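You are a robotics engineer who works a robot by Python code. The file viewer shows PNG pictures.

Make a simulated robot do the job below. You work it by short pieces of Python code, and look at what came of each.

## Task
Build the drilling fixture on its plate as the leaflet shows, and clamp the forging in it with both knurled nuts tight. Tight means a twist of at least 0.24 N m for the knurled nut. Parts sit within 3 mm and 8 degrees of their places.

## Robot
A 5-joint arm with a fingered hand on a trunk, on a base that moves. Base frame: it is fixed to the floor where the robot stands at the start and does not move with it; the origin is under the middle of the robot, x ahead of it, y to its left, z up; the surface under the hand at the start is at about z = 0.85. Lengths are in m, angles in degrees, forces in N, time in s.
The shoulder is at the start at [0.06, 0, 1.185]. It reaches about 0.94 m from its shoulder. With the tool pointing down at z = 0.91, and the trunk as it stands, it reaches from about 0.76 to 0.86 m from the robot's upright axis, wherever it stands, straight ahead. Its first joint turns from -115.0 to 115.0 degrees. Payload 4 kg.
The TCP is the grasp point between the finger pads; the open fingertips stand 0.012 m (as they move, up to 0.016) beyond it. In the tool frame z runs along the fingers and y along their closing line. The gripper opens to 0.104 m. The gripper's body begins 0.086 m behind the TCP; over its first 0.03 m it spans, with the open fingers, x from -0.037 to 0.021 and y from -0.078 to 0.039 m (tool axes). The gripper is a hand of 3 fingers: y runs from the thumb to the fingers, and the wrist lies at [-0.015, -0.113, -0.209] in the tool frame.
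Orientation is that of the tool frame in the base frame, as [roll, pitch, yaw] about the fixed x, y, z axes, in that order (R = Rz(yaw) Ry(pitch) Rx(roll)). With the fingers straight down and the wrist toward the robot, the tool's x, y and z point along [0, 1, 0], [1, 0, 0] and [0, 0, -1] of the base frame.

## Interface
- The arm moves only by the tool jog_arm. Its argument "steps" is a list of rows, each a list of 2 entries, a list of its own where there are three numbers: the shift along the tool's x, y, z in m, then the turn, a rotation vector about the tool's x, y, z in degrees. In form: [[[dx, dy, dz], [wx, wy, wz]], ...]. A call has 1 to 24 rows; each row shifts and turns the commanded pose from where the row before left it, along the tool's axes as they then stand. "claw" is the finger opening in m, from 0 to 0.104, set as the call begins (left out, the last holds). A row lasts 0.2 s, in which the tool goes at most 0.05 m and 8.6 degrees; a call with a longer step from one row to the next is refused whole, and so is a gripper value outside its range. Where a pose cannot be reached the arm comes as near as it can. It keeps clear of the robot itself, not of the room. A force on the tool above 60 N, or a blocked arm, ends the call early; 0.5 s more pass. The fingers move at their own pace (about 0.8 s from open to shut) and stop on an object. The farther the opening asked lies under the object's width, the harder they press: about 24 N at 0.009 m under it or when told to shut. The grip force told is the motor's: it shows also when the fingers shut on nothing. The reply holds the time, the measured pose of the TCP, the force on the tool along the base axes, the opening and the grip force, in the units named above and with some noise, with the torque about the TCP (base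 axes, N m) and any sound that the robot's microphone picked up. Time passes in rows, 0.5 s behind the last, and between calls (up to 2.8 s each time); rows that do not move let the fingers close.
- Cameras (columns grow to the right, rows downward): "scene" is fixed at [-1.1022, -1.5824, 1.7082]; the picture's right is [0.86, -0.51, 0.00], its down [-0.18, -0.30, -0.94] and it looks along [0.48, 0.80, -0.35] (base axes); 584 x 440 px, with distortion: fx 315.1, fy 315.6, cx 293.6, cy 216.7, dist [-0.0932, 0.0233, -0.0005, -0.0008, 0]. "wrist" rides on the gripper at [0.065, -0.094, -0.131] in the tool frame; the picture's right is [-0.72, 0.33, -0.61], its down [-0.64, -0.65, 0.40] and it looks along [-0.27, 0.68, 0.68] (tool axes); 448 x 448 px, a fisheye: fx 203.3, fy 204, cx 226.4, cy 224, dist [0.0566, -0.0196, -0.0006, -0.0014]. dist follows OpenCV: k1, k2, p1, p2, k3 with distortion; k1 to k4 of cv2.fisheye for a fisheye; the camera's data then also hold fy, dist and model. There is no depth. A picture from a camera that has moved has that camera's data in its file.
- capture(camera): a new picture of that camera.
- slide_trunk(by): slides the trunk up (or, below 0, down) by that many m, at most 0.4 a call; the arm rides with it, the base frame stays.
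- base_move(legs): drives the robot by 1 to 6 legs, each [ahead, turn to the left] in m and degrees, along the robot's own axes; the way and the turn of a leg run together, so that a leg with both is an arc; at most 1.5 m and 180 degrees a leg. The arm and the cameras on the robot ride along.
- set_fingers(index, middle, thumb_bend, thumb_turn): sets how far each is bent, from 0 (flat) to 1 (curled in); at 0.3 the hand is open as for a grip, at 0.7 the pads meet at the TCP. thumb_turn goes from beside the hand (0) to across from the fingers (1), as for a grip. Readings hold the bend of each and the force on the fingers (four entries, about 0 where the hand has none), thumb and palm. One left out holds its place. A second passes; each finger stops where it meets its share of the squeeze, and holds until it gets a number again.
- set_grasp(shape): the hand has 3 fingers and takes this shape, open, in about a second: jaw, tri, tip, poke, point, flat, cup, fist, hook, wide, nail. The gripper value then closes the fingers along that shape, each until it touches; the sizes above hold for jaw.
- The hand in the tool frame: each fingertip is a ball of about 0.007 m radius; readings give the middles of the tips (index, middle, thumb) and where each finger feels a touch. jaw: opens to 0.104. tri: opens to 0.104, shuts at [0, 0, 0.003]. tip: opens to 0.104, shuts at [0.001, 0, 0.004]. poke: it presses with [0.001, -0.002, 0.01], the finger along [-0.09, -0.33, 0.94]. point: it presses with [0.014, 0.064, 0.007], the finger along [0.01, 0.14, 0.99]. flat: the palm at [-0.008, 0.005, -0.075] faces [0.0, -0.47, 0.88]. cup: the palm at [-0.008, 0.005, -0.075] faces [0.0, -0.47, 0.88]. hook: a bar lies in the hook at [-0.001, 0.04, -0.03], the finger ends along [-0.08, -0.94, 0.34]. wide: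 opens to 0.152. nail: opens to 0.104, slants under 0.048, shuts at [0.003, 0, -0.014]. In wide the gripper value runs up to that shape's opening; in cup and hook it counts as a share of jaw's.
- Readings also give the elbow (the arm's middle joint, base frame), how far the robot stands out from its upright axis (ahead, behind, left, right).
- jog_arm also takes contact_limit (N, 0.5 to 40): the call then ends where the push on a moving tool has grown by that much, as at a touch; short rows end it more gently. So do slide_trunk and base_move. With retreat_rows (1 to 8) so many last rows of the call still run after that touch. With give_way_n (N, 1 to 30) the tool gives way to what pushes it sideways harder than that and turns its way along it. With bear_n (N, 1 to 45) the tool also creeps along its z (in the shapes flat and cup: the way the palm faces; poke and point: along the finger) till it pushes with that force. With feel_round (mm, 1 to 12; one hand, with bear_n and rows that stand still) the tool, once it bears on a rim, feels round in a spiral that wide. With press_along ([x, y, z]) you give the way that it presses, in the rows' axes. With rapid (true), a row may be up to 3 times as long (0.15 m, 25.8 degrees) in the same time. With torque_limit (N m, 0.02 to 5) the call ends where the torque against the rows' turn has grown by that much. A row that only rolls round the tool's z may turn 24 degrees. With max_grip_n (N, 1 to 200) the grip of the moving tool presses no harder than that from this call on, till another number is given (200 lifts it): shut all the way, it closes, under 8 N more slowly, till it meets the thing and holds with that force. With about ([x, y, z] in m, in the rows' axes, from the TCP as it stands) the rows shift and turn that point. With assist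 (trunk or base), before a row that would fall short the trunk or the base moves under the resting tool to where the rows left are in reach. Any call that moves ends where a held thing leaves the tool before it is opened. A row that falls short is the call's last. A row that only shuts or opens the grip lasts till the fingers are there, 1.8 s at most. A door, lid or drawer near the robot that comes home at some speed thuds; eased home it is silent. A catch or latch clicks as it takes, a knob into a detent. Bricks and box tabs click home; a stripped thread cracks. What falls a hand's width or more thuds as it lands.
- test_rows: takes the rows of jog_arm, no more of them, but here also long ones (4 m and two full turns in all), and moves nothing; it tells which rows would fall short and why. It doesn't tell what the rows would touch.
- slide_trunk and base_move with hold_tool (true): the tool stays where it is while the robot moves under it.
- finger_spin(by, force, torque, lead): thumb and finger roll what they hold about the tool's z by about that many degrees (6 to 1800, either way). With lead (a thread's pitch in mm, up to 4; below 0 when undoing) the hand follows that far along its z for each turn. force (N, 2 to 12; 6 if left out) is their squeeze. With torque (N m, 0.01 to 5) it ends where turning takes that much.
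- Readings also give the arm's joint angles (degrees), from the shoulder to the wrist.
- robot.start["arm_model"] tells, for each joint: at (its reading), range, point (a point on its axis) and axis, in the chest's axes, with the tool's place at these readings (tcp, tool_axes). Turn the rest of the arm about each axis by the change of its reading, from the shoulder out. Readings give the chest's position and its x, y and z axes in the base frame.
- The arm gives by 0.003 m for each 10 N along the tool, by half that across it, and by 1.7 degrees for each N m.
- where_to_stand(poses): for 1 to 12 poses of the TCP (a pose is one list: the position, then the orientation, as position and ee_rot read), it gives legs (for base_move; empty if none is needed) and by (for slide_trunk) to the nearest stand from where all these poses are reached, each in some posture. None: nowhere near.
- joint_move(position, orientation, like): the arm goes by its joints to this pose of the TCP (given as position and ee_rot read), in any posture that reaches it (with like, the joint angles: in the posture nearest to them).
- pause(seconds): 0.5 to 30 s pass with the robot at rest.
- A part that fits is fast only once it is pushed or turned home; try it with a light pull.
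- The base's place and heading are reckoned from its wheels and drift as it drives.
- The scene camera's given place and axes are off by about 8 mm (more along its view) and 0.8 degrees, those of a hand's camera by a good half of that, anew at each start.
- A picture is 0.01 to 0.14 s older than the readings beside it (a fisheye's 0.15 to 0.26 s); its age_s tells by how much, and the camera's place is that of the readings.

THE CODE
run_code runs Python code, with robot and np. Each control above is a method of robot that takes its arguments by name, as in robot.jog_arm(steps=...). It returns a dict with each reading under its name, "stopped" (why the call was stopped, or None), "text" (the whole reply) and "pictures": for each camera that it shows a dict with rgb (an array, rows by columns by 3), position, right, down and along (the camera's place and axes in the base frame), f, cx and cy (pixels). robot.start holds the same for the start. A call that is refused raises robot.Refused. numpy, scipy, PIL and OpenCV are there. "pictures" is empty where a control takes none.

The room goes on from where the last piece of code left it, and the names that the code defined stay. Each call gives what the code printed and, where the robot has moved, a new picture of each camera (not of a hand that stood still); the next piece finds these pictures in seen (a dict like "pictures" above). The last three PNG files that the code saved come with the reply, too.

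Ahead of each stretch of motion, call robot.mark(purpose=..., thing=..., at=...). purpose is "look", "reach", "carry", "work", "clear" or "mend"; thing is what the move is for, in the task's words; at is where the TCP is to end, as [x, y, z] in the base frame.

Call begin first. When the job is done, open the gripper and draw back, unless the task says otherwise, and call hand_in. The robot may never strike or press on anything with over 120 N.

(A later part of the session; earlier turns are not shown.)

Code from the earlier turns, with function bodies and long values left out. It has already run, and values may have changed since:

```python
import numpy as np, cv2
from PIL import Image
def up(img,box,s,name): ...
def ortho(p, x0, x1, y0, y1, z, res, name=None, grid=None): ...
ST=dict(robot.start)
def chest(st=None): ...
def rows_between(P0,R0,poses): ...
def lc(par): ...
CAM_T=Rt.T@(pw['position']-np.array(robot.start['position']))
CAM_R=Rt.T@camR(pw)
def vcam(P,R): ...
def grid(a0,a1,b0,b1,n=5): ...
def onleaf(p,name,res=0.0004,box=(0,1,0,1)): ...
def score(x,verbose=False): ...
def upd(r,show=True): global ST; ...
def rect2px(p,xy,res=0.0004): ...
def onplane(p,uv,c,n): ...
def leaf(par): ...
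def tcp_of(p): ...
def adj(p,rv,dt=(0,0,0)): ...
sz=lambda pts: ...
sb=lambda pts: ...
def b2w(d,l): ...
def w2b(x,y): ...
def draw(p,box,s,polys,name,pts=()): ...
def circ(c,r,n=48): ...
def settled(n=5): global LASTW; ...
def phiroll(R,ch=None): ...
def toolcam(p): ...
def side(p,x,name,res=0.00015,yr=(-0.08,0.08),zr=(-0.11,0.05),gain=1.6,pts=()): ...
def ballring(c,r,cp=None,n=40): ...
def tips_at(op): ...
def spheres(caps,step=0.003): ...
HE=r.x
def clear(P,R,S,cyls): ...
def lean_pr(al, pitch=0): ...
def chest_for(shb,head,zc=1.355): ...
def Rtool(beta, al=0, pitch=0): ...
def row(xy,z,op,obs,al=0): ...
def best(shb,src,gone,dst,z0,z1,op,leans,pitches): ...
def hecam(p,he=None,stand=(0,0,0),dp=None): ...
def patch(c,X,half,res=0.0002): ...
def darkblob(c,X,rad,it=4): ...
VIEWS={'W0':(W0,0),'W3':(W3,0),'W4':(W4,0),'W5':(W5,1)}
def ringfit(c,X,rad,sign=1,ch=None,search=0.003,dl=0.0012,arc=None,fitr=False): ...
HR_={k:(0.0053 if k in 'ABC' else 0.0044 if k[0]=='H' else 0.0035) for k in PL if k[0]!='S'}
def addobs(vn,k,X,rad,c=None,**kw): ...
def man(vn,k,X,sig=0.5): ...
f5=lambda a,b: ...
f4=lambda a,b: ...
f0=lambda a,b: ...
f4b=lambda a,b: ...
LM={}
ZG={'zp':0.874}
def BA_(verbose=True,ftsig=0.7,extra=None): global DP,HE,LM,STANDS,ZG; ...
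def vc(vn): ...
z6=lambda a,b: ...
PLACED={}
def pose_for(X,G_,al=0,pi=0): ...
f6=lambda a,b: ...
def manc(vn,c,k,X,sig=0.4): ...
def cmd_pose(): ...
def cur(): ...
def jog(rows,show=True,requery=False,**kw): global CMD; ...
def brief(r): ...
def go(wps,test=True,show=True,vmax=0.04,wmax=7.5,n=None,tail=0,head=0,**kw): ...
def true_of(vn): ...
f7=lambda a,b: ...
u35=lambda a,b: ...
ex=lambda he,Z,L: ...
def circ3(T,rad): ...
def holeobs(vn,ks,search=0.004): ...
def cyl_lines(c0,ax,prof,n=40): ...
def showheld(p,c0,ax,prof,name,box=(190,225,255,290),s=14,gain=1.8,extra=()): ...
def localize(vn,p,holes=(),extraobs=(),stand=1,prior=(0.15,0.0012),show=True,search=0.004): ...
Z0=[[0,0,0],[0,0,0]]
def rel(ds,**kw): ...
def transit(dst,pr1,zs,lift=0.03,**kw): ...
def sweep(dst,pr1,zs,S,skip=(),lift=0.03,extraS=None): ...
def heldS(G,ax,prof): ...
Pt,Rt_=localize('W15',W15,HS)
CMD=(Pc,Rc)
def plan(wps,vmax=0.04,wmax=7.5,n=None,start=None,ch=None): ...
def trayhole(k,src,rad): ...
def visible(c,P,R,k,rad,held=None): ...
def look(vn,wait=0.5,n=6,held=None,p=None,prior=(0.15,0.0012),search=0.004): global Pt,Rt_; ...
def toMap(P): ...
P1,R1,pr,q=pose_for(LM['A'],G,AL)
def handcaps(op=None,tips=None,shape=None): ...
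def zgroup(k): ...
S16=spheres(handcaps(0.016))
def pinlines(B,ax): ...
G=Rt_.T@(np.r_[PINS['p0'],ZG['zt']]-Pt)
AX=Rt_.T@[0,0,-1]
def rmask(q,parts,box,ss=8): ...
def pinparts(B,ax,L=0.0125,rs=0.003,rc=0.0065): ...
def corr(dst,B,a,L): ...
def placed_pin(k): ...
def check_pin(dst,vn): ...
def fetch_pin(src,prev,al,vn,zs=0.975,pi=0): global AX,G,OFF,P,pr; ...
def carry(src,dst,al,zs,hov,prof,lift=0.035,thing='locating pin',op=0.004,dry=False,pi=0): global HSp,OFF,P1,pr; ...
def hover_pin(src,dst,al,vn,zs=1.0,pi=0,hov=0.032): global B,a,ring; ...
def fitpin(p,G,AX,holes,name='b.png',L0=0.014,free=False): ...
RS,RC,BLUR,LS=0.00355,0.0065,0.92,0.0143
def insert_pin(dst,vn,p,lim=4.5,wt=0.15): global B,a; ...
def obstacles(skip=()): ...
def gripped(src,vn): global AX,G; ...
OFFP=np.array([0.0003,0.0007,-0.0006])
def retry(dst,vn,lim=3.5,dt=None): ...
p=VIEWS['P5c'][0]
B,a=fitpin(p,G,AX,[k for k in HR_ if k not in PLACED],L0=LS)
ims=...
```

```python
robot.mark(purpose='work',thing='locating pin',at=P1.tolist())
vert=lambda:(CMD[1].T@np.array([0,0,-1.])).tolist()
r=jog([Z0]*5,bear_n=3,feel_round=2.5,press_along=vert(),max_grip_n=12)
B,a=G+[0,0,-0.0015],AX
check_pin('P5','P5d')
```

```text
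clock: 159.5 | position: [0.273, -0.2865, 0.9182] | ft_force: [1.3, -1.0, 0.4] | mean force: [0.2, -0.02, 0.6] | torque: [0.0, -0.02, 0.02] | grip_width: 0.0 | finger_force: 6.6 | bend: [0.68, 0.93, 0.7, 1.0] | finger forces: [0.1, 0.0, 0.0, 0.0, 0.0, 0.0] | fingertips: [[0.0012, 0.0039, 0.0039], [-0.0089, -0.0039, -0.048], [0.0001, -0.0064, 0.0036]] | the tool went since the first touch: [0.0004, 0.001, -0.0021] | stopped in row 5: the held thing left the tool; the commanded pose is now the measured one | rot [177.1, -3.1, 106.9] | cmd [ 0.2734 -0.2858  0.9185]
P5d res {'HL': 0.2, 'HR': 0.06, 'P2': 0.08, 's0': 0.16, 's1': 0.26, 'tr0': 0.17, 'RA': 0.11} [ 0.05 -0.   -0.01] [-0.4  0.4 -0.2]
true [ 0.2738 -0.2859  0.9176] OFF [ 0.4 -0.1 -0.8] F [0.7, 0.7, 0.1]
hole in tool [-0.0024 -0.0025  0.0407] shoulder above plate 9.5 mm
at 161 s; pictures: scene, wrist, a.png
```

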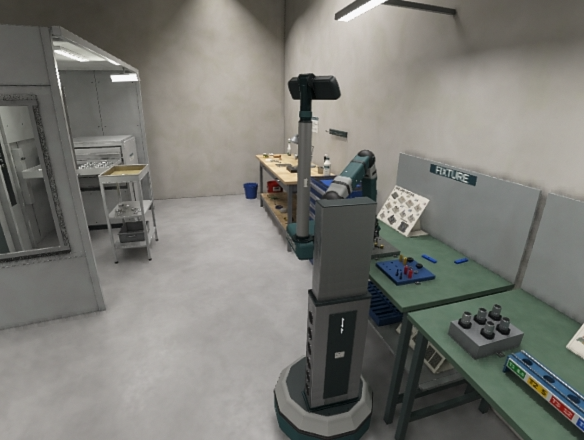

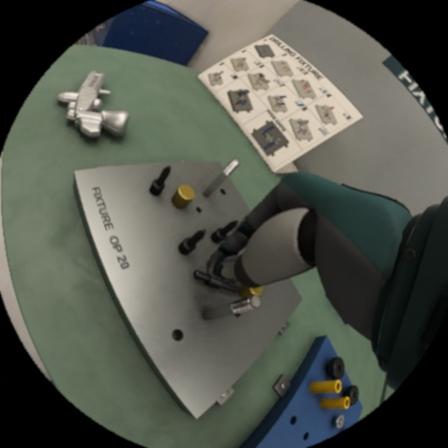

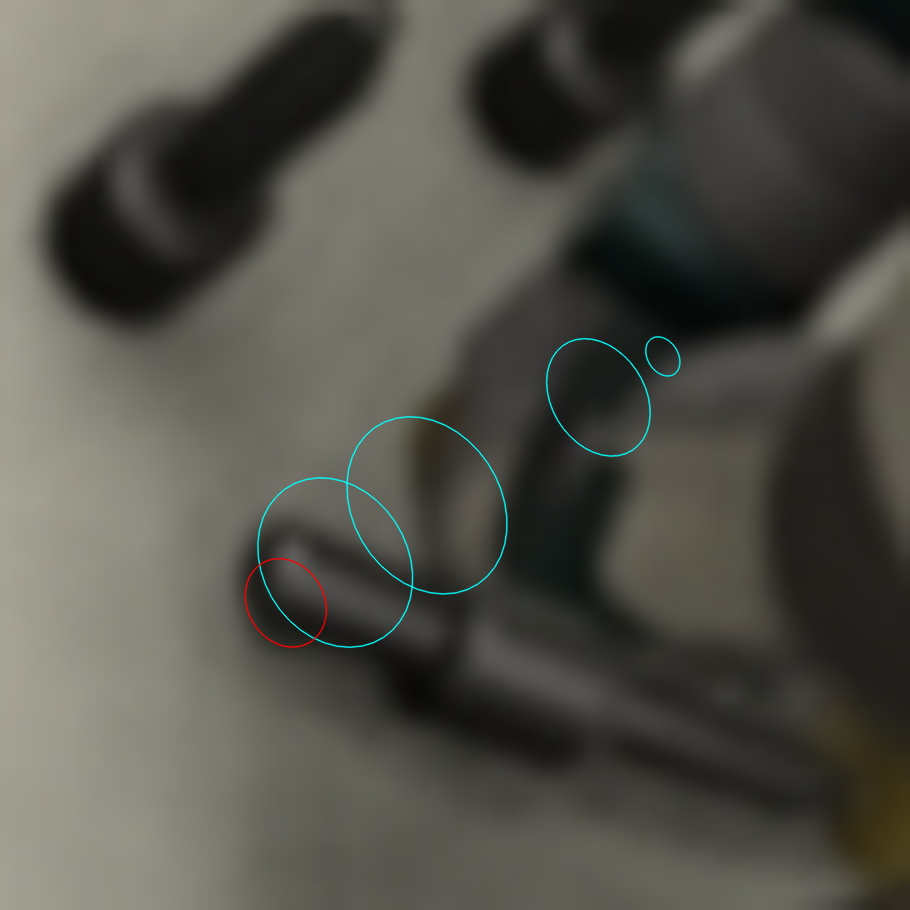

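```python
p=look('P5e',wait=0.5,n=16); c=vc('P5e')
q=dict(c); q['rgbf']=np.clip((c['rgbf']/255)**0.65*340,0,255).astype(np.float32)
im=ortho(q,0.23,0.34,-0.375,-0.245,ZG['zp']+0.005,0.00012,None,0.01)
def opx(X): return (int((-0.245-X[1])/0.00012),int((0.34-X[0])/0.00012))
for k,r_ in[('B',.0102),('C',.0102),('SRt',.004),('P5',.0035),('P6',.0035),('P4',.0065),('P3',.0065)]: cv2.circle(im,opx(LM[k]),int(r_/0.00012),(255,0,255),1)
Image.fromarray(im).save('a.png'); up(np.clip(q['rgbf'],0,255).astype(np.uint8),(170,230,280,330),9,'b.png'); print(c['position'])
```

```text
P5e res {'HL': 0.18, 'HR': 0.07, 'P2': 0.12, 's0': 0.13, 's1': 0.24, 'tr0': 0.15, 'RA': 0.16} [ 0.06 -0.03 -0.01] [-0.4  0.4 -0.2]
true [ 0.2738 -0.2859  0.9177] OFF [ 0.4 -0.1 -0.8] F [-0.1, -0.3, 0.0]
[ 0.1626 -0.2635  1.0472]
at 164 s; pictures: scene, wrist, a.png, b.png
```

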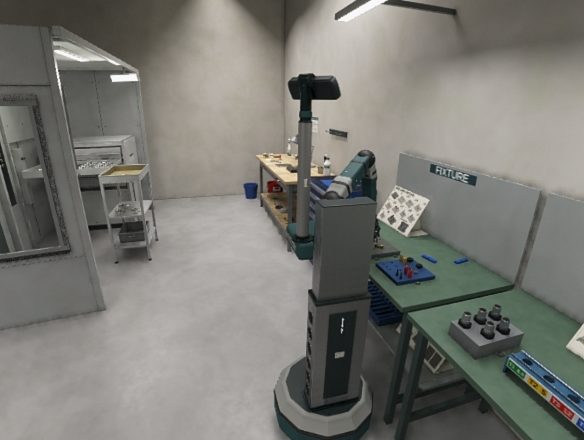

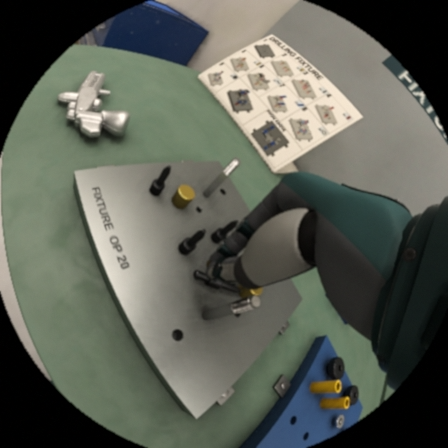

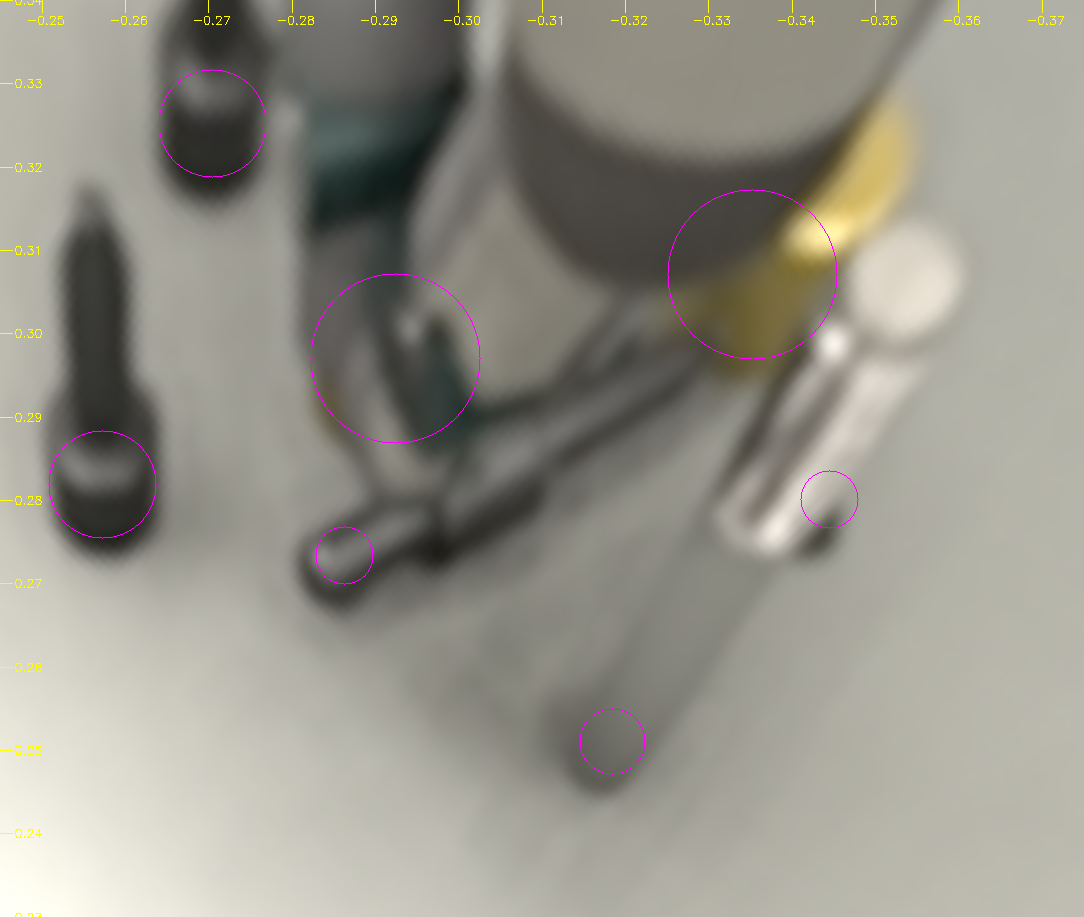

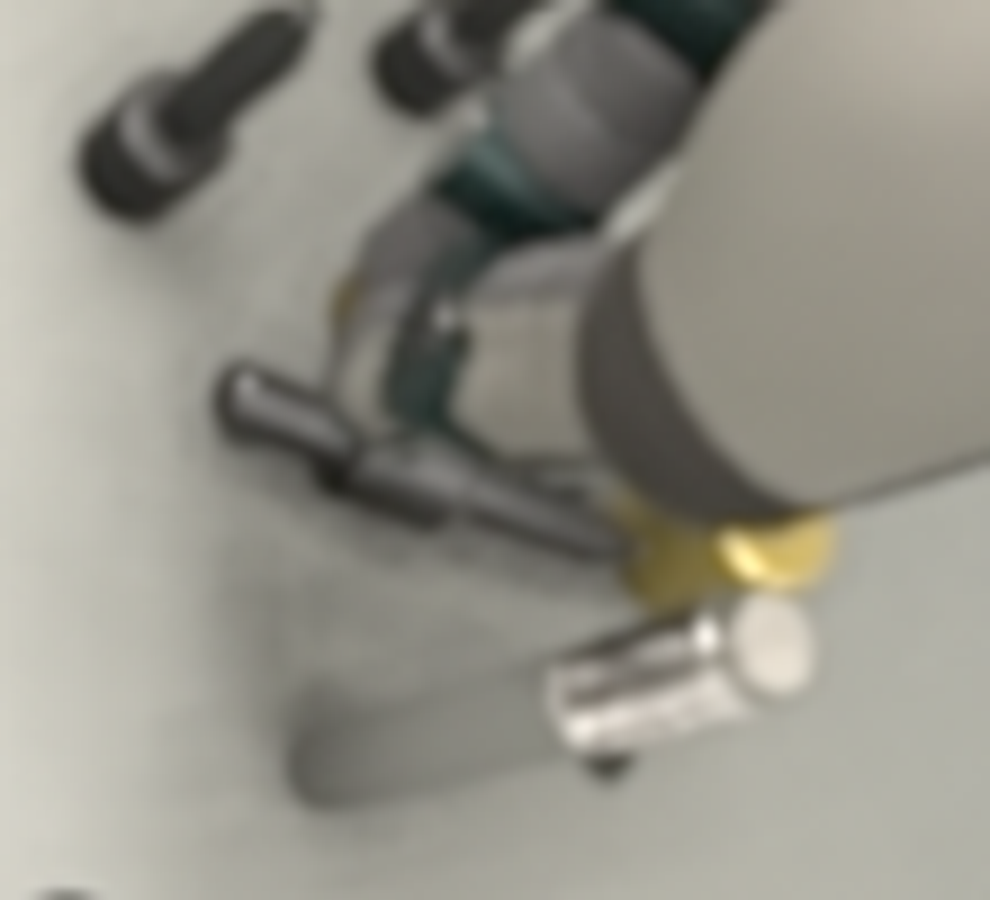

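```python
E0=np.array([0.2728,-0.2832]); U=np.array([0.46,-0.888]); U/=np.linalg.norm(U)
for al_ in(36,39,42,45):
    X=np.r_[E0+U*al_*1e-3,ZG['zp']+0.0088]; out=[]
    for al in(-8,-4,0,4,8):
        P,R,pr,q=pose_for(X,np.array([0.0004,0,0.0036]),al,0); ob=obstacles()
        cs={k:clear(P,R,S16,{k:ob[k]})[0]*1e3 for k in('B','C','SRt')}; out.append('%d(%.0f): B%.0f C%.0f S%.0f'%(al,np.degrees(np.arctan2(R[1,1],R[0,1])),cs['B'],cs['C'],cs['SRt']))
    print(al_,' | '.join(out))
def bodyS():
    S=[np.r_[CAM_T+HE[3:]-0.012*CAM_R[:,2],0.022],np.r_[-0.015,-0.113,-0.209,0.05],np.r_[-0.015,-0.075,-0.155,0.038]]; return np.array(S)
for k in('tr0','tr1'):
  for al in(-60,-65,-70):
    P,R,pr,q=pose_for(LM[k]+[0,0,-0.008],np.array([0.041,0,0.004]),al,0); S=np.r_[S16,bodyS()]; X=P+S[:,:3]@R.T
    print(k,al,P,q.round(0),'hand low',(X[:-3,2]-S[:-3,3]).min().round(3),'cam',X[-3],w2b(*X[-3,:2]),'wrist',X[-2],clear(P,R,S,obstacles()))
```

```text
36 -8(29): B-4 C11 S-12 | -4(23): B-1 C10 S-10 | 0(17): B1 C8 S-10 | 4(12): B3 C7 S-9 | 8(6): B4 C5 S-9
39 -8(28): B-1 C8 S-9 | -4(23): B2 C7 S-8 | 0(17): B4 C5 S-7 | 4(11): B6 C4 S-7 | 8(6): B8 C2 S-6
42 -8(28): B1 C5 S-6 | -4(22): B5 C4 S-5 | 0(17): B8 C2 S-4 | 4(11): B9 C1 S-4 | 8(5): B11 C-0 S-4
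45 -8(28): B4 C2 S-4 | -4(22): B7 C1 S-3 | 0(16): B11 C-0 S-2 | 4(11): B12 C-2 S-1 | 8(5): B14 C-3 S-1
tr0 -60 [ 0.2413 -0.5109  0.901 ] [ 74.  70.   0. 128.   0. -84. -71.] hand low 0.891 cam [ 0.059  -0.4908  0.9155] [ 0.1857 -0.4581] wrist [ 0.0358 -0.4859  1.0185] (np.float64(0.018759102818293787), 's0')
tr0 -65 [ 0.239  -0.5085  0.9023] [ 73.  73.   0. 127.   0. -90. -74.] hand low 0.893 cam [ 0.0557 -0.4935  0.9035] [ 0.1831 -0.4617] wrist [ 0.0253 -0.4839  1.0042] (np.float64(0.021999227620122144), 's0')
tr0 -70 [ 0.2365 -0.5061  0.9034] [ 73.  76.   0. 126.   0. -96. -78.] hand low 0.894 cam [ 0.0532 -0.4962  0.8912] [ 0.1815 -0.4649] wrist [ 0.0157 -0.4822  0.989 ] (np.float64(0.02542466733952773), 's0')
tr1 -60 [ 0.2293 -0.5549  0.901 ] [ 79.  70.   0. 129.   0. -86. -71.] hand low 0.891 cam [ 0.0498 -0.5173  0.9155] [ 0.1837 -0.4861] wrist [ 0.0271 -0.5102  1.0185] (np.float64(0.018519332042230788), 's1')
tr1 -65 [ 0.2273 -0.5522  0.9023] [ 79.  73.   0. 128.   0. -92. -74.] hand low 0.893 cam [ 0.0462 -0.5198  0.9035] [ 0.1808 -0.4895] wrist [ 0.0169 -0.5072  1.0042] (np.float64(0.021223136629426646), 's1')
tr1 -70 [ 0.225  -0.5496  0.9034] [ 78.  76.   0. 127.   0. -98. -78.] hand low 0.894 cam [ 0.0434 -0.5222  0.8912] [ 0.1788 -0.4926] wrist [ 0.0074 -0.5046  0.989 ] (np.float64(0.02425360831166759), 's1')
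at 164 s; pictures: none, as the robot has not moved
```

```python
S13=spheres(handcaps(0.013),0.002); ob=obstacles()
for al_ in(2,4,40,42,44):
  for pi in(0,8,12,16):
    X=np.r_[E0+U*al_*1e-3,ZG['zp']+0.0085+0.0085*np.sin(np.radians(pi))]; out=[]
    for al in(-8,-4,0,4):
        P,R,pr,q=pose_for(X,np.array([0.0004,0,0.0036]),al,pi)
        cs={k:clear(P,R,S13,{k:ob[k]})[0]*1e3 for k in('B','C','SRt','P4')}; out.append('%d(%.0f): B%.0f C%.0f S%.0f P%.0f'%(al,np.degrees(np.arctan2(R[1,1],R[0,1])),cs['B'],cs['C'],cs['SRt'],cs['P4']))
    if al_>10 or pi==0: print(al_,pi,' | '.join(out))
```

```text
2 0 -8(32): B2 C39 S11 P1 | -4(27): B1 C37 S12 P5 | 0(21): B-0 C34 S12 P8 | 4(15): B-2 C30 S12 P12
4 0 -8(32): B0 C38 S10 P2 | -4(26): B-1 C35 S11 P7 | 0(21): B-3 C32 S10 P10 | 4(15): B-5 C28 S10 P14
40 0 -8(28): B-1 C7 S-8 P33 | -4(23): B2 C5 S-7 P40 | 0(17): B5 C4 S-6 P46 | 4(11): B7 C3 S-5 P51
40 8 -8(31): B-2 C7 S-2 P33 | -4(24): B2 C6 S-1 P41 | 0(17): B5 C4 S-0 P48 | 4(10): B7 C2 S0 P51
40 12 -8(33): B-2 C7 S1 P32 | -4(25): B2 C6 S2 P41 | 0(17): B5 C4 S3 P48 | 4(9): B7 C2 S4 P51
40 16 -8(35): B-3 C8 S4 P30 | -4(26): B2 C6 S6 P40 | 0(17): B5 C4 S7 P48 | 4(7): B8 C2 S8 P50
42 0 -8(28): B1 C5 S-6 P35 | -4(22): B4 C3 S-5 P42 | 0(17): B7 C2 S-4 P48 | 4(11): B9 C1 S-3 P53
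42 8 -8(31): B0 C5 S-1 P34 | -4(24): B4 C4 S0 P43 | 0(17): B7 C2 S1 P50 | 4(10): B9 C1 S2 P53
42 12 -8(33): B-1 C5 S2 P33 | -4(25): B4 C4 S4 P43 | 0(17): B7 C2 S5 P50 | 4(9): B9 C0 S5 P53
42 16 -8(35): B-2 C6 S5 P32 | -4(26): B3 C4 S7 P42 | 0(17): B7 C2 S8 P50 | 4(7): B10 C-0 S9 P52
44 0 -8(28): B3 C3 S-5 P37 | -4(22): B6 C1 S-3 P44 | 0(16): B9 C0 S-2 P50 | 4(11): B11 C-1 S-2 P55
44 8 -8(30): B2 C3 S1 P36 | -4(24): B6 C2 S2 P45 | 0(16): B9 C0 S3 P52 | 4(9): B11 C-1 S3 P55
44 12 -8(32): B1 C3 S4 P35 | -4(25): B6 C2 S5 P45 | 0(16): B9 C0 S6 P52 | 4(8): B11 C-2 S6 P55
44 16 -8(35): B0 C4 S6 P34 | -4(26): B5 C2 S8 P44 | 0(16): B9 C0 S9 P53 | 4(7): B12 C-2 S10 P54
at 164 s; pictures: none, as the robot has not moved
```

```python
ALr,PIr=-4,10; OFF=OFFP.copy()
X=np.r_[E0+U*0.042,ZG['zp']+0.0095]; P,R,pr,q=pose_for(X,np.array([0.0004,0,0.0036]),ALr,PIr); pre=P+[0,0,0.02]
P0=CMD[0]+OFF; wps=[np.r_[P0[:2]+[0.003,0],0.952,phiroll(CMD[1])],np.r_[(P0[:2]+pre[:2])/2+[0.006,0.002],0.962,(np.array(phiroll(CMD[1]))+pr)/2],np.r_[pre[:2]+[0.002,0],0.948,pr],np.r_[pre,pr]]
rows,poses,qs=plan(wps,n=50); print(min(clear(P_,R_,S13,obstacles()) for P_,R_ in poses))
robot.mark(purpose='mend',thing='locating pin',at=P.tolist())
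r=go(wps,claw=0.013,vmax=0.02)
p=look('L1',n=12); print('err',pre-Pt); c=vc('L1')
q=dict(c); q['rgbf']=np.clip((c['rgbf']/255)**0.65*340,0,255).astype(np.float32)
im=ortho(q,0.23,0.34,-0.375,-0.245,ZG['zp']+0.006,0.00012,None,0.01)
cv2.line(im,opx(E0),opx(E0+U*0.055),(255,0,255),1); cv2.circle(im,opx(X),5,(255,0,255),1)
Image.fromarray(im).save('a.png')
```

```text
(np.float64(0.006258055459390976), 'C')
clock: 166.6 | position: [0.2936, -0.3219, 0.9112] | ft_force: [0.0, 1.2, -0.4] | torque: [0.01, 0.03, 0.01] | grip_width: 0.0124 | finger_force: 0.1 | bend: [0.65, 0.93, 0.66, 1.0] | finger forces: [0.0, 0.0, 0.0, 0.0, 0.0, 0.1] | fingertips: [[0.0006, 0.013, 0.0043], [-0.0083, -0.0041, -0.0477], [0.0004, -0.0133, 0.0033]] | rot [-170.1, 4.0, 114.8] | cmd [ 0.2925 -0.3211  0.9105]
L1 res {'HL': 0.06, 'HR': 0.39, 'P2': 0.09, 's0': 0.08, 's1': 0.09, 'tr1': 0.12, 'tr0': 0.23, 'RA': 0.1, 'RB': 0.23} [-0.01  0.01 -0.06] [-0.7  0.2 -0.2]
true [ 0.2928 -0.3224  0.9109] OFF [ 0.3 -1.3  0.4] F [-0.2, 0.9, 0.1]
err [-0.     0.002 -0.001]
at 167 s; pictures: scene, wrist, a.png
```

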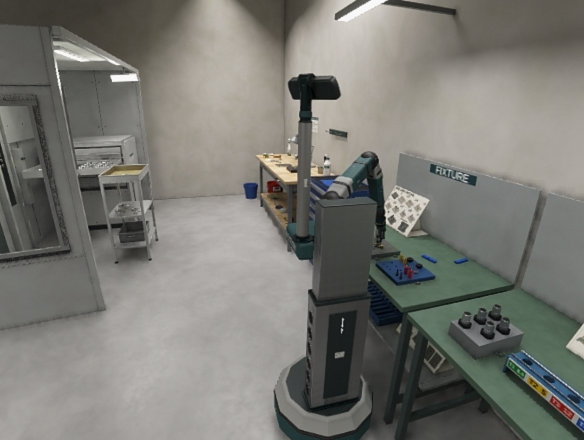

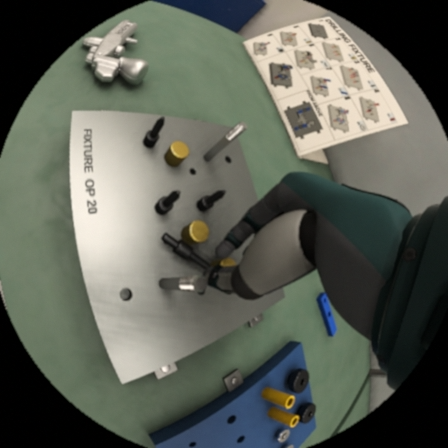

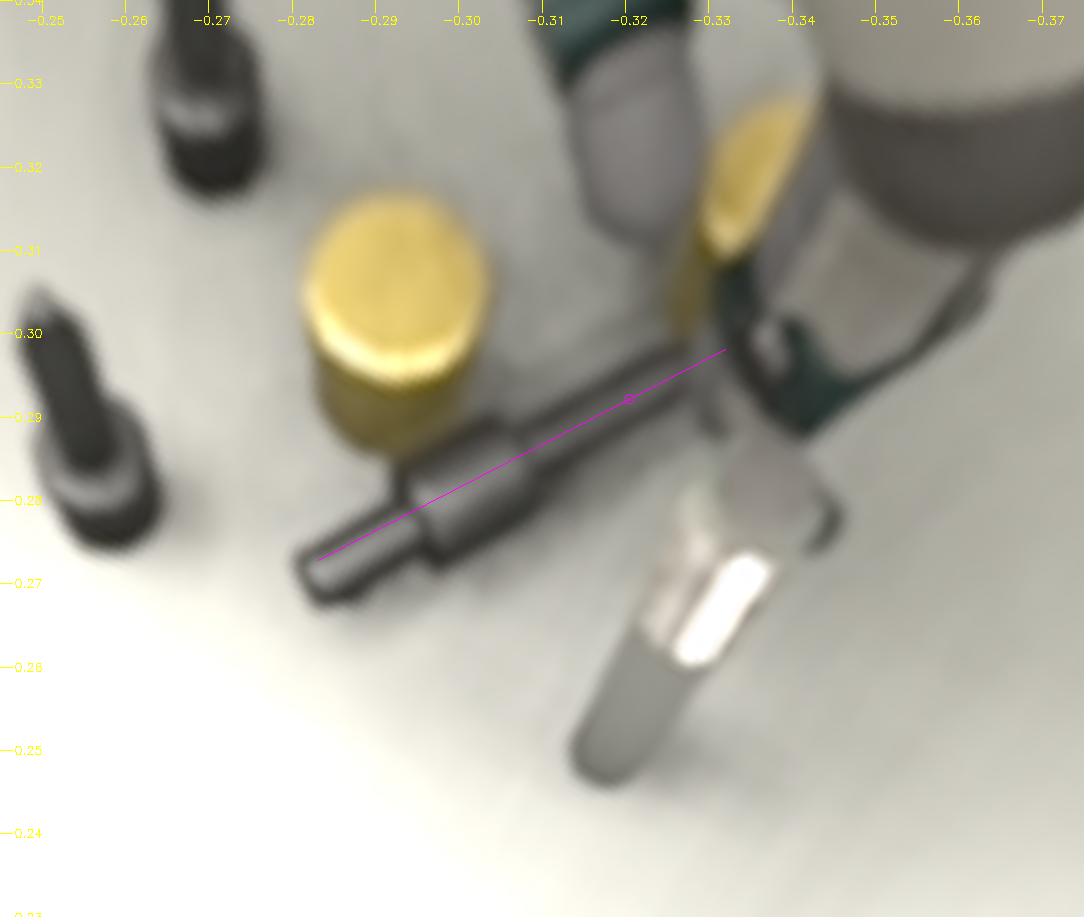

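```python
X=np.array([0.2913,-0.3197,ZG['zp']+0.0072]); P,R,pr,q=pose_for(X,np.array([0.0004,0,0.0036]),ALr,PIr)
r=go([np.r_[P+[0,0,0.016],pr],np.r_[P,pr]],vmax=0.004,contact_limit=3)
p=look('L2',n=10); print(P-Pt,'pin axis point in tool',Rt_.T@(np.r_[X[:2],ZG['zp']+0.0065]-Pt),'tips above plate',(Pt+np.array(ST['fingertips'])@Rt_.T)[:,2]-ZG['zp'],ST.get('touch'),ST['finger forces'])
up(np.clip((p['rgbf']/255)**0.65*340,0,255).astype(np.uint8),(160,210,270,320),9,'a.png')
```

```text
clock: 169.0 | position: [0.2939, -0.3201, 0.893] | ft_force: [0.2, 0.2, 2.0] | torque: [0.04, -0.02, -0.01] | grip_width: 0.0116 | finger_force: 0.1 | bend: [0.65, 0.93, 0.66, 1.0] | finger forces: [1.1, 0.0, 0.1, 0.1, 0.0, 0.0] | fingertips: [[0.0006, 0.013, 0.0043], [-0.0083, -0.0041, -0.0477], [0.0004, -0.0133, 0.0033]] | touch: [[0.003, 0.0151, 0.0121], -, -] | stopped in row 6: the force on the tool changed by as much as was asked; the commanded pose now lies on the row's line, as far along as the tool got | rot [-170.0, 3.9, 115.0] | cmd [ 0.2918 -0.3205  0.8919]
L2 res {'HL': 0.04, 'HR': 0.42, 'P2': 0.23, 's0': 0.23, 's1': 0.05, 'tr0': 0.2, 'RA': 0.25, 'RB': 0.28} [-0.05  0.01  0.1 ] [ 0.3  0.6 -1.1]
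true [ 0.2932 -0.3199  0.8925] OFF [1.5 0.6 0.5] F [0.5, 0.3, 1.3]
[-0.0013  0.0003 -0.0049] pin axis point in tool [ 0.0016 -0.0001  0.0093] tips above plate [0.0097 0.0638 0.0147] [[0.0033, 0.0166, 0.0123], None, None] [1.4, 0.1, 0.1, 0.0, 0.0, 0.0]
at 170 s; pictures: scene, wrist, a.png
```

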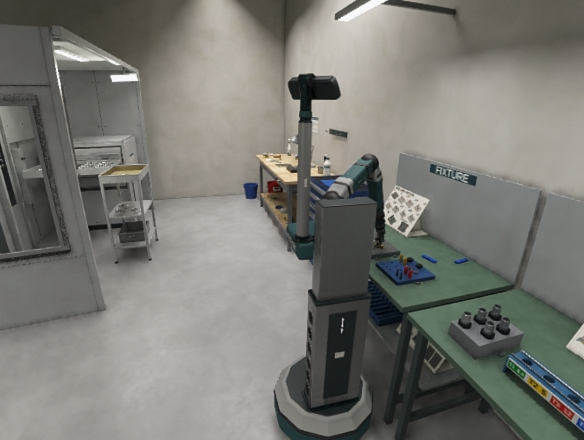

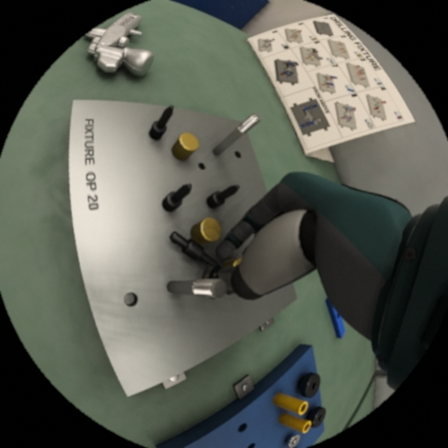

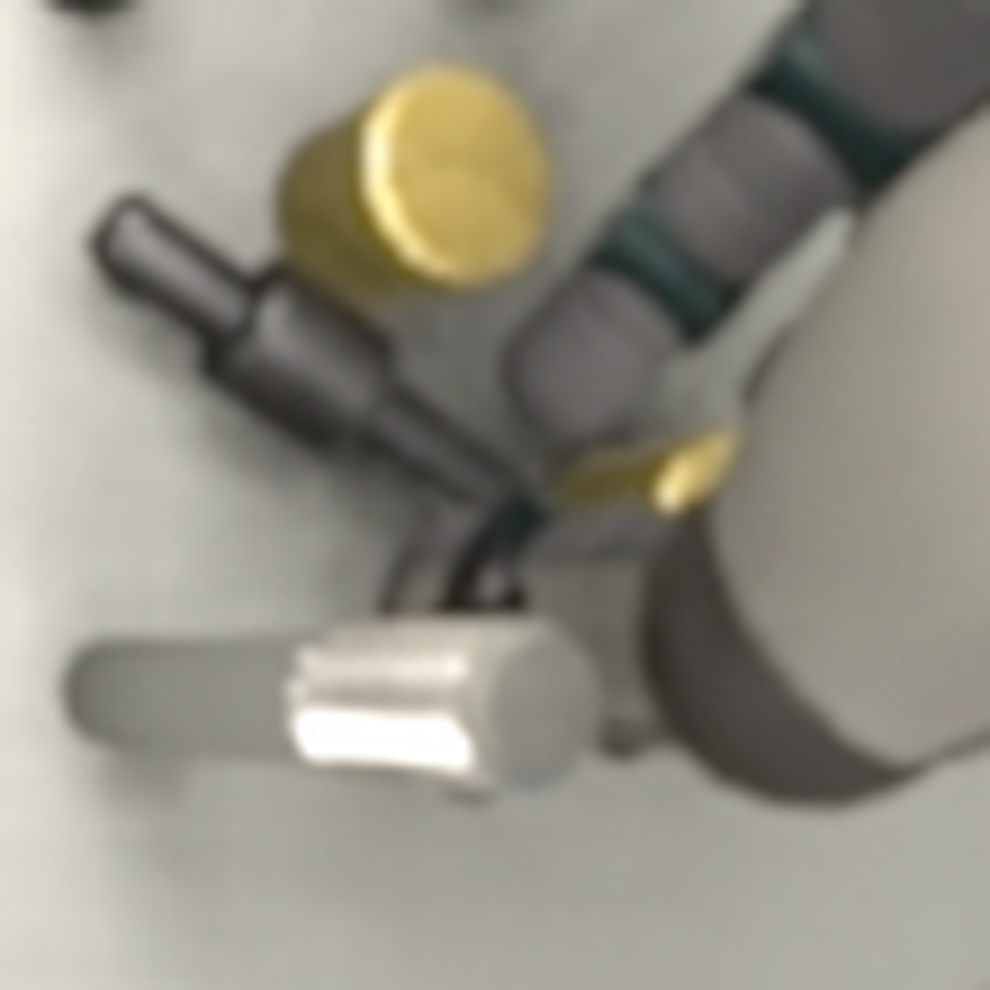

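```python
r=rel([[0,0,-0.0008],[0,0,-0.0005],[0,0,0],[0,0,0]],claw=0.0,max_grip_n=5)
p=look('L3',n=10); print('pin axis point in tool',Rt_.T@(np.r_[X[:2],ZG['zp']+0.0065]-Pt),'tips above plate',(Pt+np.array(ST['fingertips'])@Rt_.T)[:,2]-ZG['zp'],ST.get('touch'),ST['finger forces'],ST['fingertips'])
up(np.clip((p['rgbf']/255)**0.65*340,0,255).astype(np.uint8),(160,210,270,320),9,'a.png')
```

```text
clock: 170.8 | position: [0.293, -0.3201, 0.8922] | ft_force: [0.5, -0.1, 3.6] | mean force: [0.63, 0.39, 3.43] | torque: [-0.01, -0.01, 0.02] | grip_width: 0.0002 | finger_force: 4.8 | bend: [0.7, 0.96, 0.7, 1.0] | finger forces: [4.5, 0.0, 0.1, 0.0, 4.8, 0.0] | fingertips: [[0.0009, 0.0068, 0.0039], [-0.0077, -0.0028, -0.0518], [0.0004, -0.0065, 0.0026]] | touch: [[0.0006, 0.0025, 0.0073], -, [0.0016, -0.0029, 0.0066]] | rot [-170.0, 3.9, 115.0] | cmd [ 0.2918 -0.3205  0.8906]
L3 res {'HL': 0.06, 'HR': 0.4, 'P2': 0.07, 's0': 0.26, 's1': 0.14, 'tr0': 0.18, 'RA': 0.11, 'RB': 0.23} [-0.05  0.04  0.01] [-0.5 -0.6 -0.7]
true [ 0.2924 -0.3206  0.892 ] OFF [ 0.7 -0.1  1.4] F [-0.6, -0.6, 4.6]
pin axis point in tool [0.0019 0.0008 0.0086] tips above plate [0.0103 0.0715 0.0138] [[0.0008, 0.0017, 0.0076], None, [0.0008, -0.0033, 0.0067]] [4.2, 0.0, 0.0, 0.0, 5.3, 0.0] [[0.0011, 0.0059, 0.0039], [-0.0088, -0.003, -0.0561], [0.0004, -0.0065, 0.0026]]
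at 171 s; pictures: scene, wrist, a.png
```

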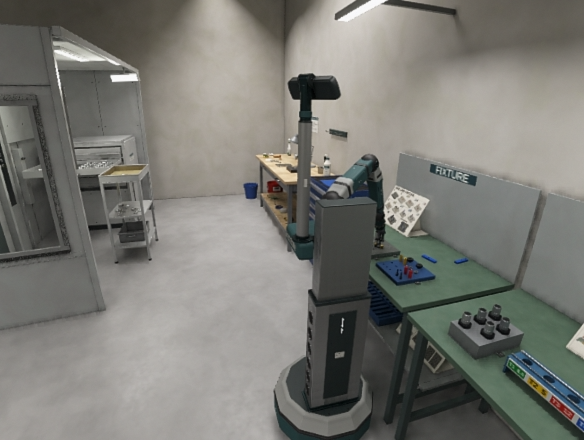

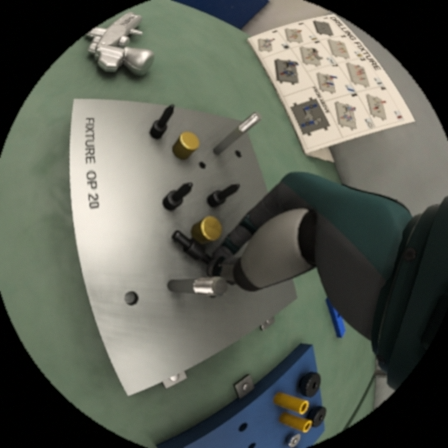

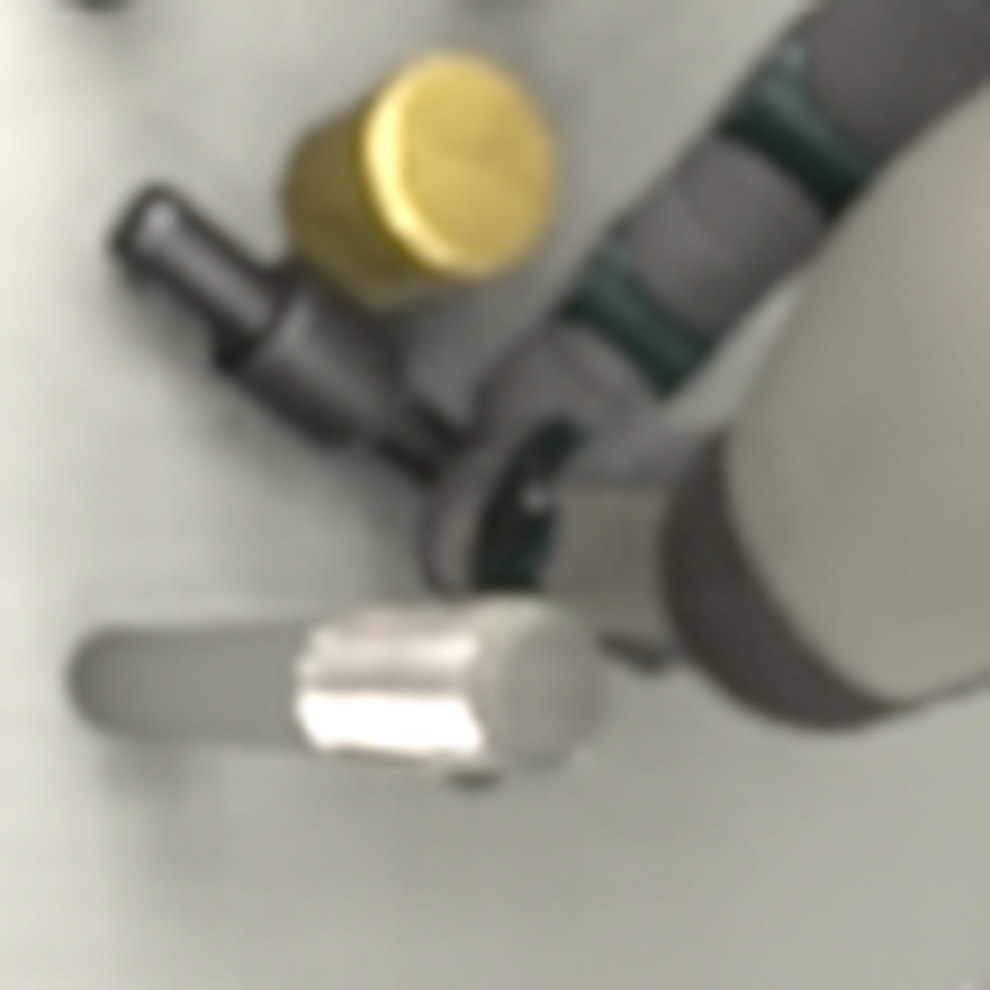

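```python
z=Pt[2]; prr=phiroll(CMD[1]); OFF=Pt-CMD[0]
wps=[np.r_[0.2815,-0.3275,z,prr],np.r_[0.2735,-0.339,z,prr],np.r_[0.270,-0.355,z,prr],np.r_[0.2675,-0.370,z,prr]]
rows,poses,qs=plan(wps,vmax=0.004,start=(Pt,CMD[1])+prr); S0_=spheres(handcaps(0.0),0.002); ob=obstacles()
for P_,R_ in poses: print(P_,{k:round(clear(P_,R_,S0_,{k:ob[k]})[0]*1e3,1) for k in('B','C','SRt')})
```

```text
[ 0.2889 -0.3222  0.892 ] {'B': np.float64(1.2), 'C': np.float64(3.6), 'SRt': np.float64(0.9)}
[ 0.2855 -0.3242  0.892 ] {'B': np.float64(1.5), 'C': np.float64(4.0), 'SRt': np.float64(-1.2)}
[ 0.2824 -0.3266  0.892 ] {'B': np.float64(2.8), 'C': np.float64(3.5), 'SRt': np.float64(-2.0)}
[ 0.2797 -0.3294  0.892 ] {'B': np.float64(4.8), 'C': np.float64(2.0), 'SRt': np.float64(-1.3)}
[ 0.2772 -0.3324  0.892 ] {'B': np.float64(7.4), 'C': np.float64(0.8), 'SRt': np.float64(0.6)}
[ 0.275  -0.3357  0.892 ] {'B': np.float64(10.2), 'C': np.float64(-0.2), 'SRt': np.float64(3.5)}
[ 0.2734 -0.3392  0.892 ] {'B': np.float64(13.4), 'C': np.float64(-0.9), 'SRt': np.float64(6.8)}
[ 0.2723 -0.343   0.892 ] {'B': np.float64(16.8), 'C': np.float64(-1.6), 'SRt': np.float64(10.4)}
[ 0.2715 -0.3468  0.892 ] {'B': np.float64(20.2), 'C': np.float64(-1.6), 'SRt': np.float64(14.1)}
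[ 0.2708 -0.3507  0.892 ] {'B': np.float64(23.4), 'C': np.float64(-1.1), 'SRt': np.float64(17.7)}
[ 0.2701 -0.3545  0.892 ] {'B': np.float64(26.7), 'C': np.float64(0.1), 'SRt': np.float64(21.4)}
[ 0.2694 -0.3584  0.892 ] {'B': np.float64(30.2), 'C': np.float64(1.7), 'SRt': np.float64(24.9)}
[ 0.2687 -0.3623  0.892 ] {'B': np.float64(33.8), 'C': np.float64(3.7), 'SRt': np.float64(27.9)}
[ 0.2681 -0.3661  0.892 ] {'B': np.float64(37.5), 'C': np.float64(6.1), 'SRt': np.float64(31.0)}
[ 0.2675 -0.37    0.892 ] {'B': np.float64(41.3), 'C': np.float64(8.6), 'SRt': np.float64(34.1)}
at 171 s; pictures: none, as the robot has not moved
```

```python
GC=np.array([0.001,-0.0005,0.009]); Xc=Pt+Rt_@GC; print(Xc)
S0_=spheres(handcaps(tips=ST['fingertips']),0.002)
for y in(-0.321,-0.324,-0.327,-0.33,-0.333,-0.336,-0.34,-0.345,-0.35,-0.356,-0.365):
    out=[]
    for pi in(10,6,2):
        res=[]
        for x in np.arange(0.262,0.294,0.001):
            P_,R_,pr_,q=pose_for(np.array([x,y,Xc[2]]),GC,-4,pi); res.append((clear(P_,R_,S0_,{k:ob[k] for k in('B','C','SRt')})[0],x))
        b=max(res); out.append('pitch %d: x %.3f c %.1f'%(pi,b[1],b[0]*1e3))
    print(y,' | '.join(out))
```

```text
[ 0.2904 -0.3211  0.8832]
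-0.321 pitch 10: x 0.292 c 2.5 | pitch 6: x 0.292 c 2.3 | pitch 2: x 0.293 c -0.2
-0.324 pitch 10: x 0.288 c 2.2 | pitch 6: x 0.290 c 0.9 | pitch 2: x 0.292 c -0.3
-0.327 pitch 10: x 0.285 c 1.5 | pitch 6: x 0.287 c 0.2 | pitch 2: x 0.265 c 0.5
-0.33 pitch 10: x 0.262 c 0.8 | pitch 6: x 0.262 c 2.9 | pitch 2: x 0.264 c 3.3
-0.333 pitch 10: x 0.262 c 3.1 | pitch 6: x 0.262 c 5.8 | pitch 2: x 0.264 c 6.2
-0.336 pitch 10: x 0.262 c 5.6 | pitch 6: x 0.262 c 8.6 | pitch 2: x 0.264 c 9.1
-0.34 pitch 10: x 0.262 c 7.5 | pitch 6: x 0.262 c 8.7 | pitch 2: x 0.262 c 10.0
-0.345 pitch 10: x 0.262 c 5.8 | pitch 6: x 0.262 c 7.4 | pitch 2: x 0.262 c 9.0
-0.35 pitch 10: x 0.262 c 5.1 | pitch 6: x 0.262 c 7.0 | pitch 2: x 0.262 c 8.9
-0.356 pitch 10: x 0.262 c 5.4 | pitch 6: x 0.262 c 7.7 | pitch 2: x 0.262 c 9.8
-0.365 pitch 10: x 0.262 c 8.1 | pitch 6: x 0.262 c 10.7 | pitch 2: x 0.262 c 13.1
at 171 s; pictures: none, as the robot has not moved
```

```python
path=[(0.2875,-0.3243,10),(0.2835,-0.3273,10),(0.279,-0.3300,9),(0.274,-0.3318,7),(0.269,-0.334,5),(0.2655,-0.338,4),(0.264,-0.343,3),(0.2635,-0.349,2),(0.2633,-0.355,1),(0.263,-0.361,0),(0.2627,-0.367,0),(0.2625,-0.371,0)]
poses=[]
for x,y,pi in path:
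    P_,R_,pr_,q=pose_for(np.array([x,y,Xc[2]]),GC,-4,pi); poses.append((P_-OFF,R_)); print(x,y,{k:round(float(clear(P_,R_,S0_,{k:ob[k]})[0]*1e3),1) for k in('B','C','SRt')})
rows=rows_between(*CMD,poses)
robot.mark(purpose='mend',thing='locating pin',at=(poses[-1][0]+OFF).tolist())
try: r=jog(rows,bear_n=3.5,press_along=vert(),contact_limit=6)
except robot.Refused as e: print('refused',e); r=jog(rows,contact_limit=5)
p=look('L4',n=10); print(ST.get('touch'),ST['finger forces'],ST['fingertips'])
def orth2(vn,x0,x1,y0,y1,z,name='a.png',res=0.00012,marks=(),g=0.65,lines=()):
    c=vc(vn); q=dict(c); q['rgbf']=np.clip((c['rgbf']/255)**g*(340 if g<1 else 280),0,255).astype(np.float32); im=ortho(q,x0,x1,y0,y1,z,res,None,0.01 if res<0.0003 else 0.02)
    f=lambda X:(int(round((y1-X[1])/res)),int(round((x1-X[0])/res)))
    for X,r_ in marks: cv2.circle(im,f(X),max(2,int(r_/res)),(255,0,255),1)
    for L in lines: cv2.polylines(im,[np.array([f(X) for X in L])],False,(0,255,255),1,cv2.LINE_AA)
    Image.fromarray(im).save(name); return lambda a,b:np.array([x1-b*res,y1-a*res,z])
fo=orth2('L4',0.22,0.33,-0.41,-0.28,ZG['zp']+0.006)
```

```text
0.2875 -0.3243 {'B': 2.8, 'C': 2.2, 'SRt': 2.4}
0.2835 -0.3273 {'B': 3.9, 'C': 2.1, 'SRt': 0.5}
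0.279 -0.33 {'B': 5.7, 'C': 1.4, 'SRt': -0.7}
0.274 -0.3318 {'B': 7.8, 'C': 2.9, 'SRt': 0.1}
0.269 -0.334 {'B': 11.2, 'C': 5.5, 'SRt': 4.3}
0.2655 -0.338 {'B': 15.8, 'C': 6.9, 'SRt': 10.0}
0.264 -0.343 {'B': 20.9, 'C': 7.1, 'SRt': 15.6}
0.2635 -0.349 {'B': 26.8, 'C': 7.5, 'SRt': 21.5}
0.2633 -0.355 {'B': 32.5, 'C': 9.0, 'SRt': 23.1}
0.263 -0.361 {'B': 38.3, 'C': 11.8, 'SRt': 25.4}
0.2627 -0.367 {'B': 43.7, 'C': 14.8, 'SRt': 28.6}
0.2625 -0.371 {'B': 47.4, 'C': 17.2, 'SRt': 31.1}
clock: 174.1 | position: [0.2642, -0.3565, 0.8909] | ft_force: [-0.3, 0.2, 0.2] | torque: [-0.02, 0.0, 0.02] | grip_width: 0.0001 | finger_force: 4.9 | bend: [0.71, 0.99, 0.7, 1.0] | finger forces: [0.0, 0.0, 0.0, 0.0, 0.0, 0.0] | fingertips: [[0.002, 0.0036, 0.0042], [-0.0077, -0.0017, -0.0556], [0.0, -0.004, 0.002]] | stopped in row 11: the held thing left the tool; the commanded pose is now the measured one | rot [-179.1, 4.1, 109.8] | cmd [ 0.2637 -0.3565  0.892 ]
L4 res {'HL': 0.08, 'HR': 0.06, 's0': 0.16, 's1': 0.21, 'w0': 0.13, 'tr1': 0.08, 'tr2': 0.09, 'tr0': 0.31, 'RA': 0.1, 'RB': 0.16, 'tq0': 0.67} [-0.03  0.1  -0.06] [-0.2 -1.5 -0.4]
true [ 0.2633 -0.3565  0.8908] OFF [-0.4  0.  -1.2] F [0.9, 0.5, -0.1]
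[[0.0008, 0.0017, 0.0076], None, [0.0008, -0.0033, 0.0067]] [0.0, 0.0, 0.1, 0.0, 0.0, 0.0] [[0.002, 0.0036, 0.0042], [-0.0079, -0.0016, -0.0574], [0.0, -0.004, 0.002]]
at 175 s; pictures: scene, wrist, a.png
```

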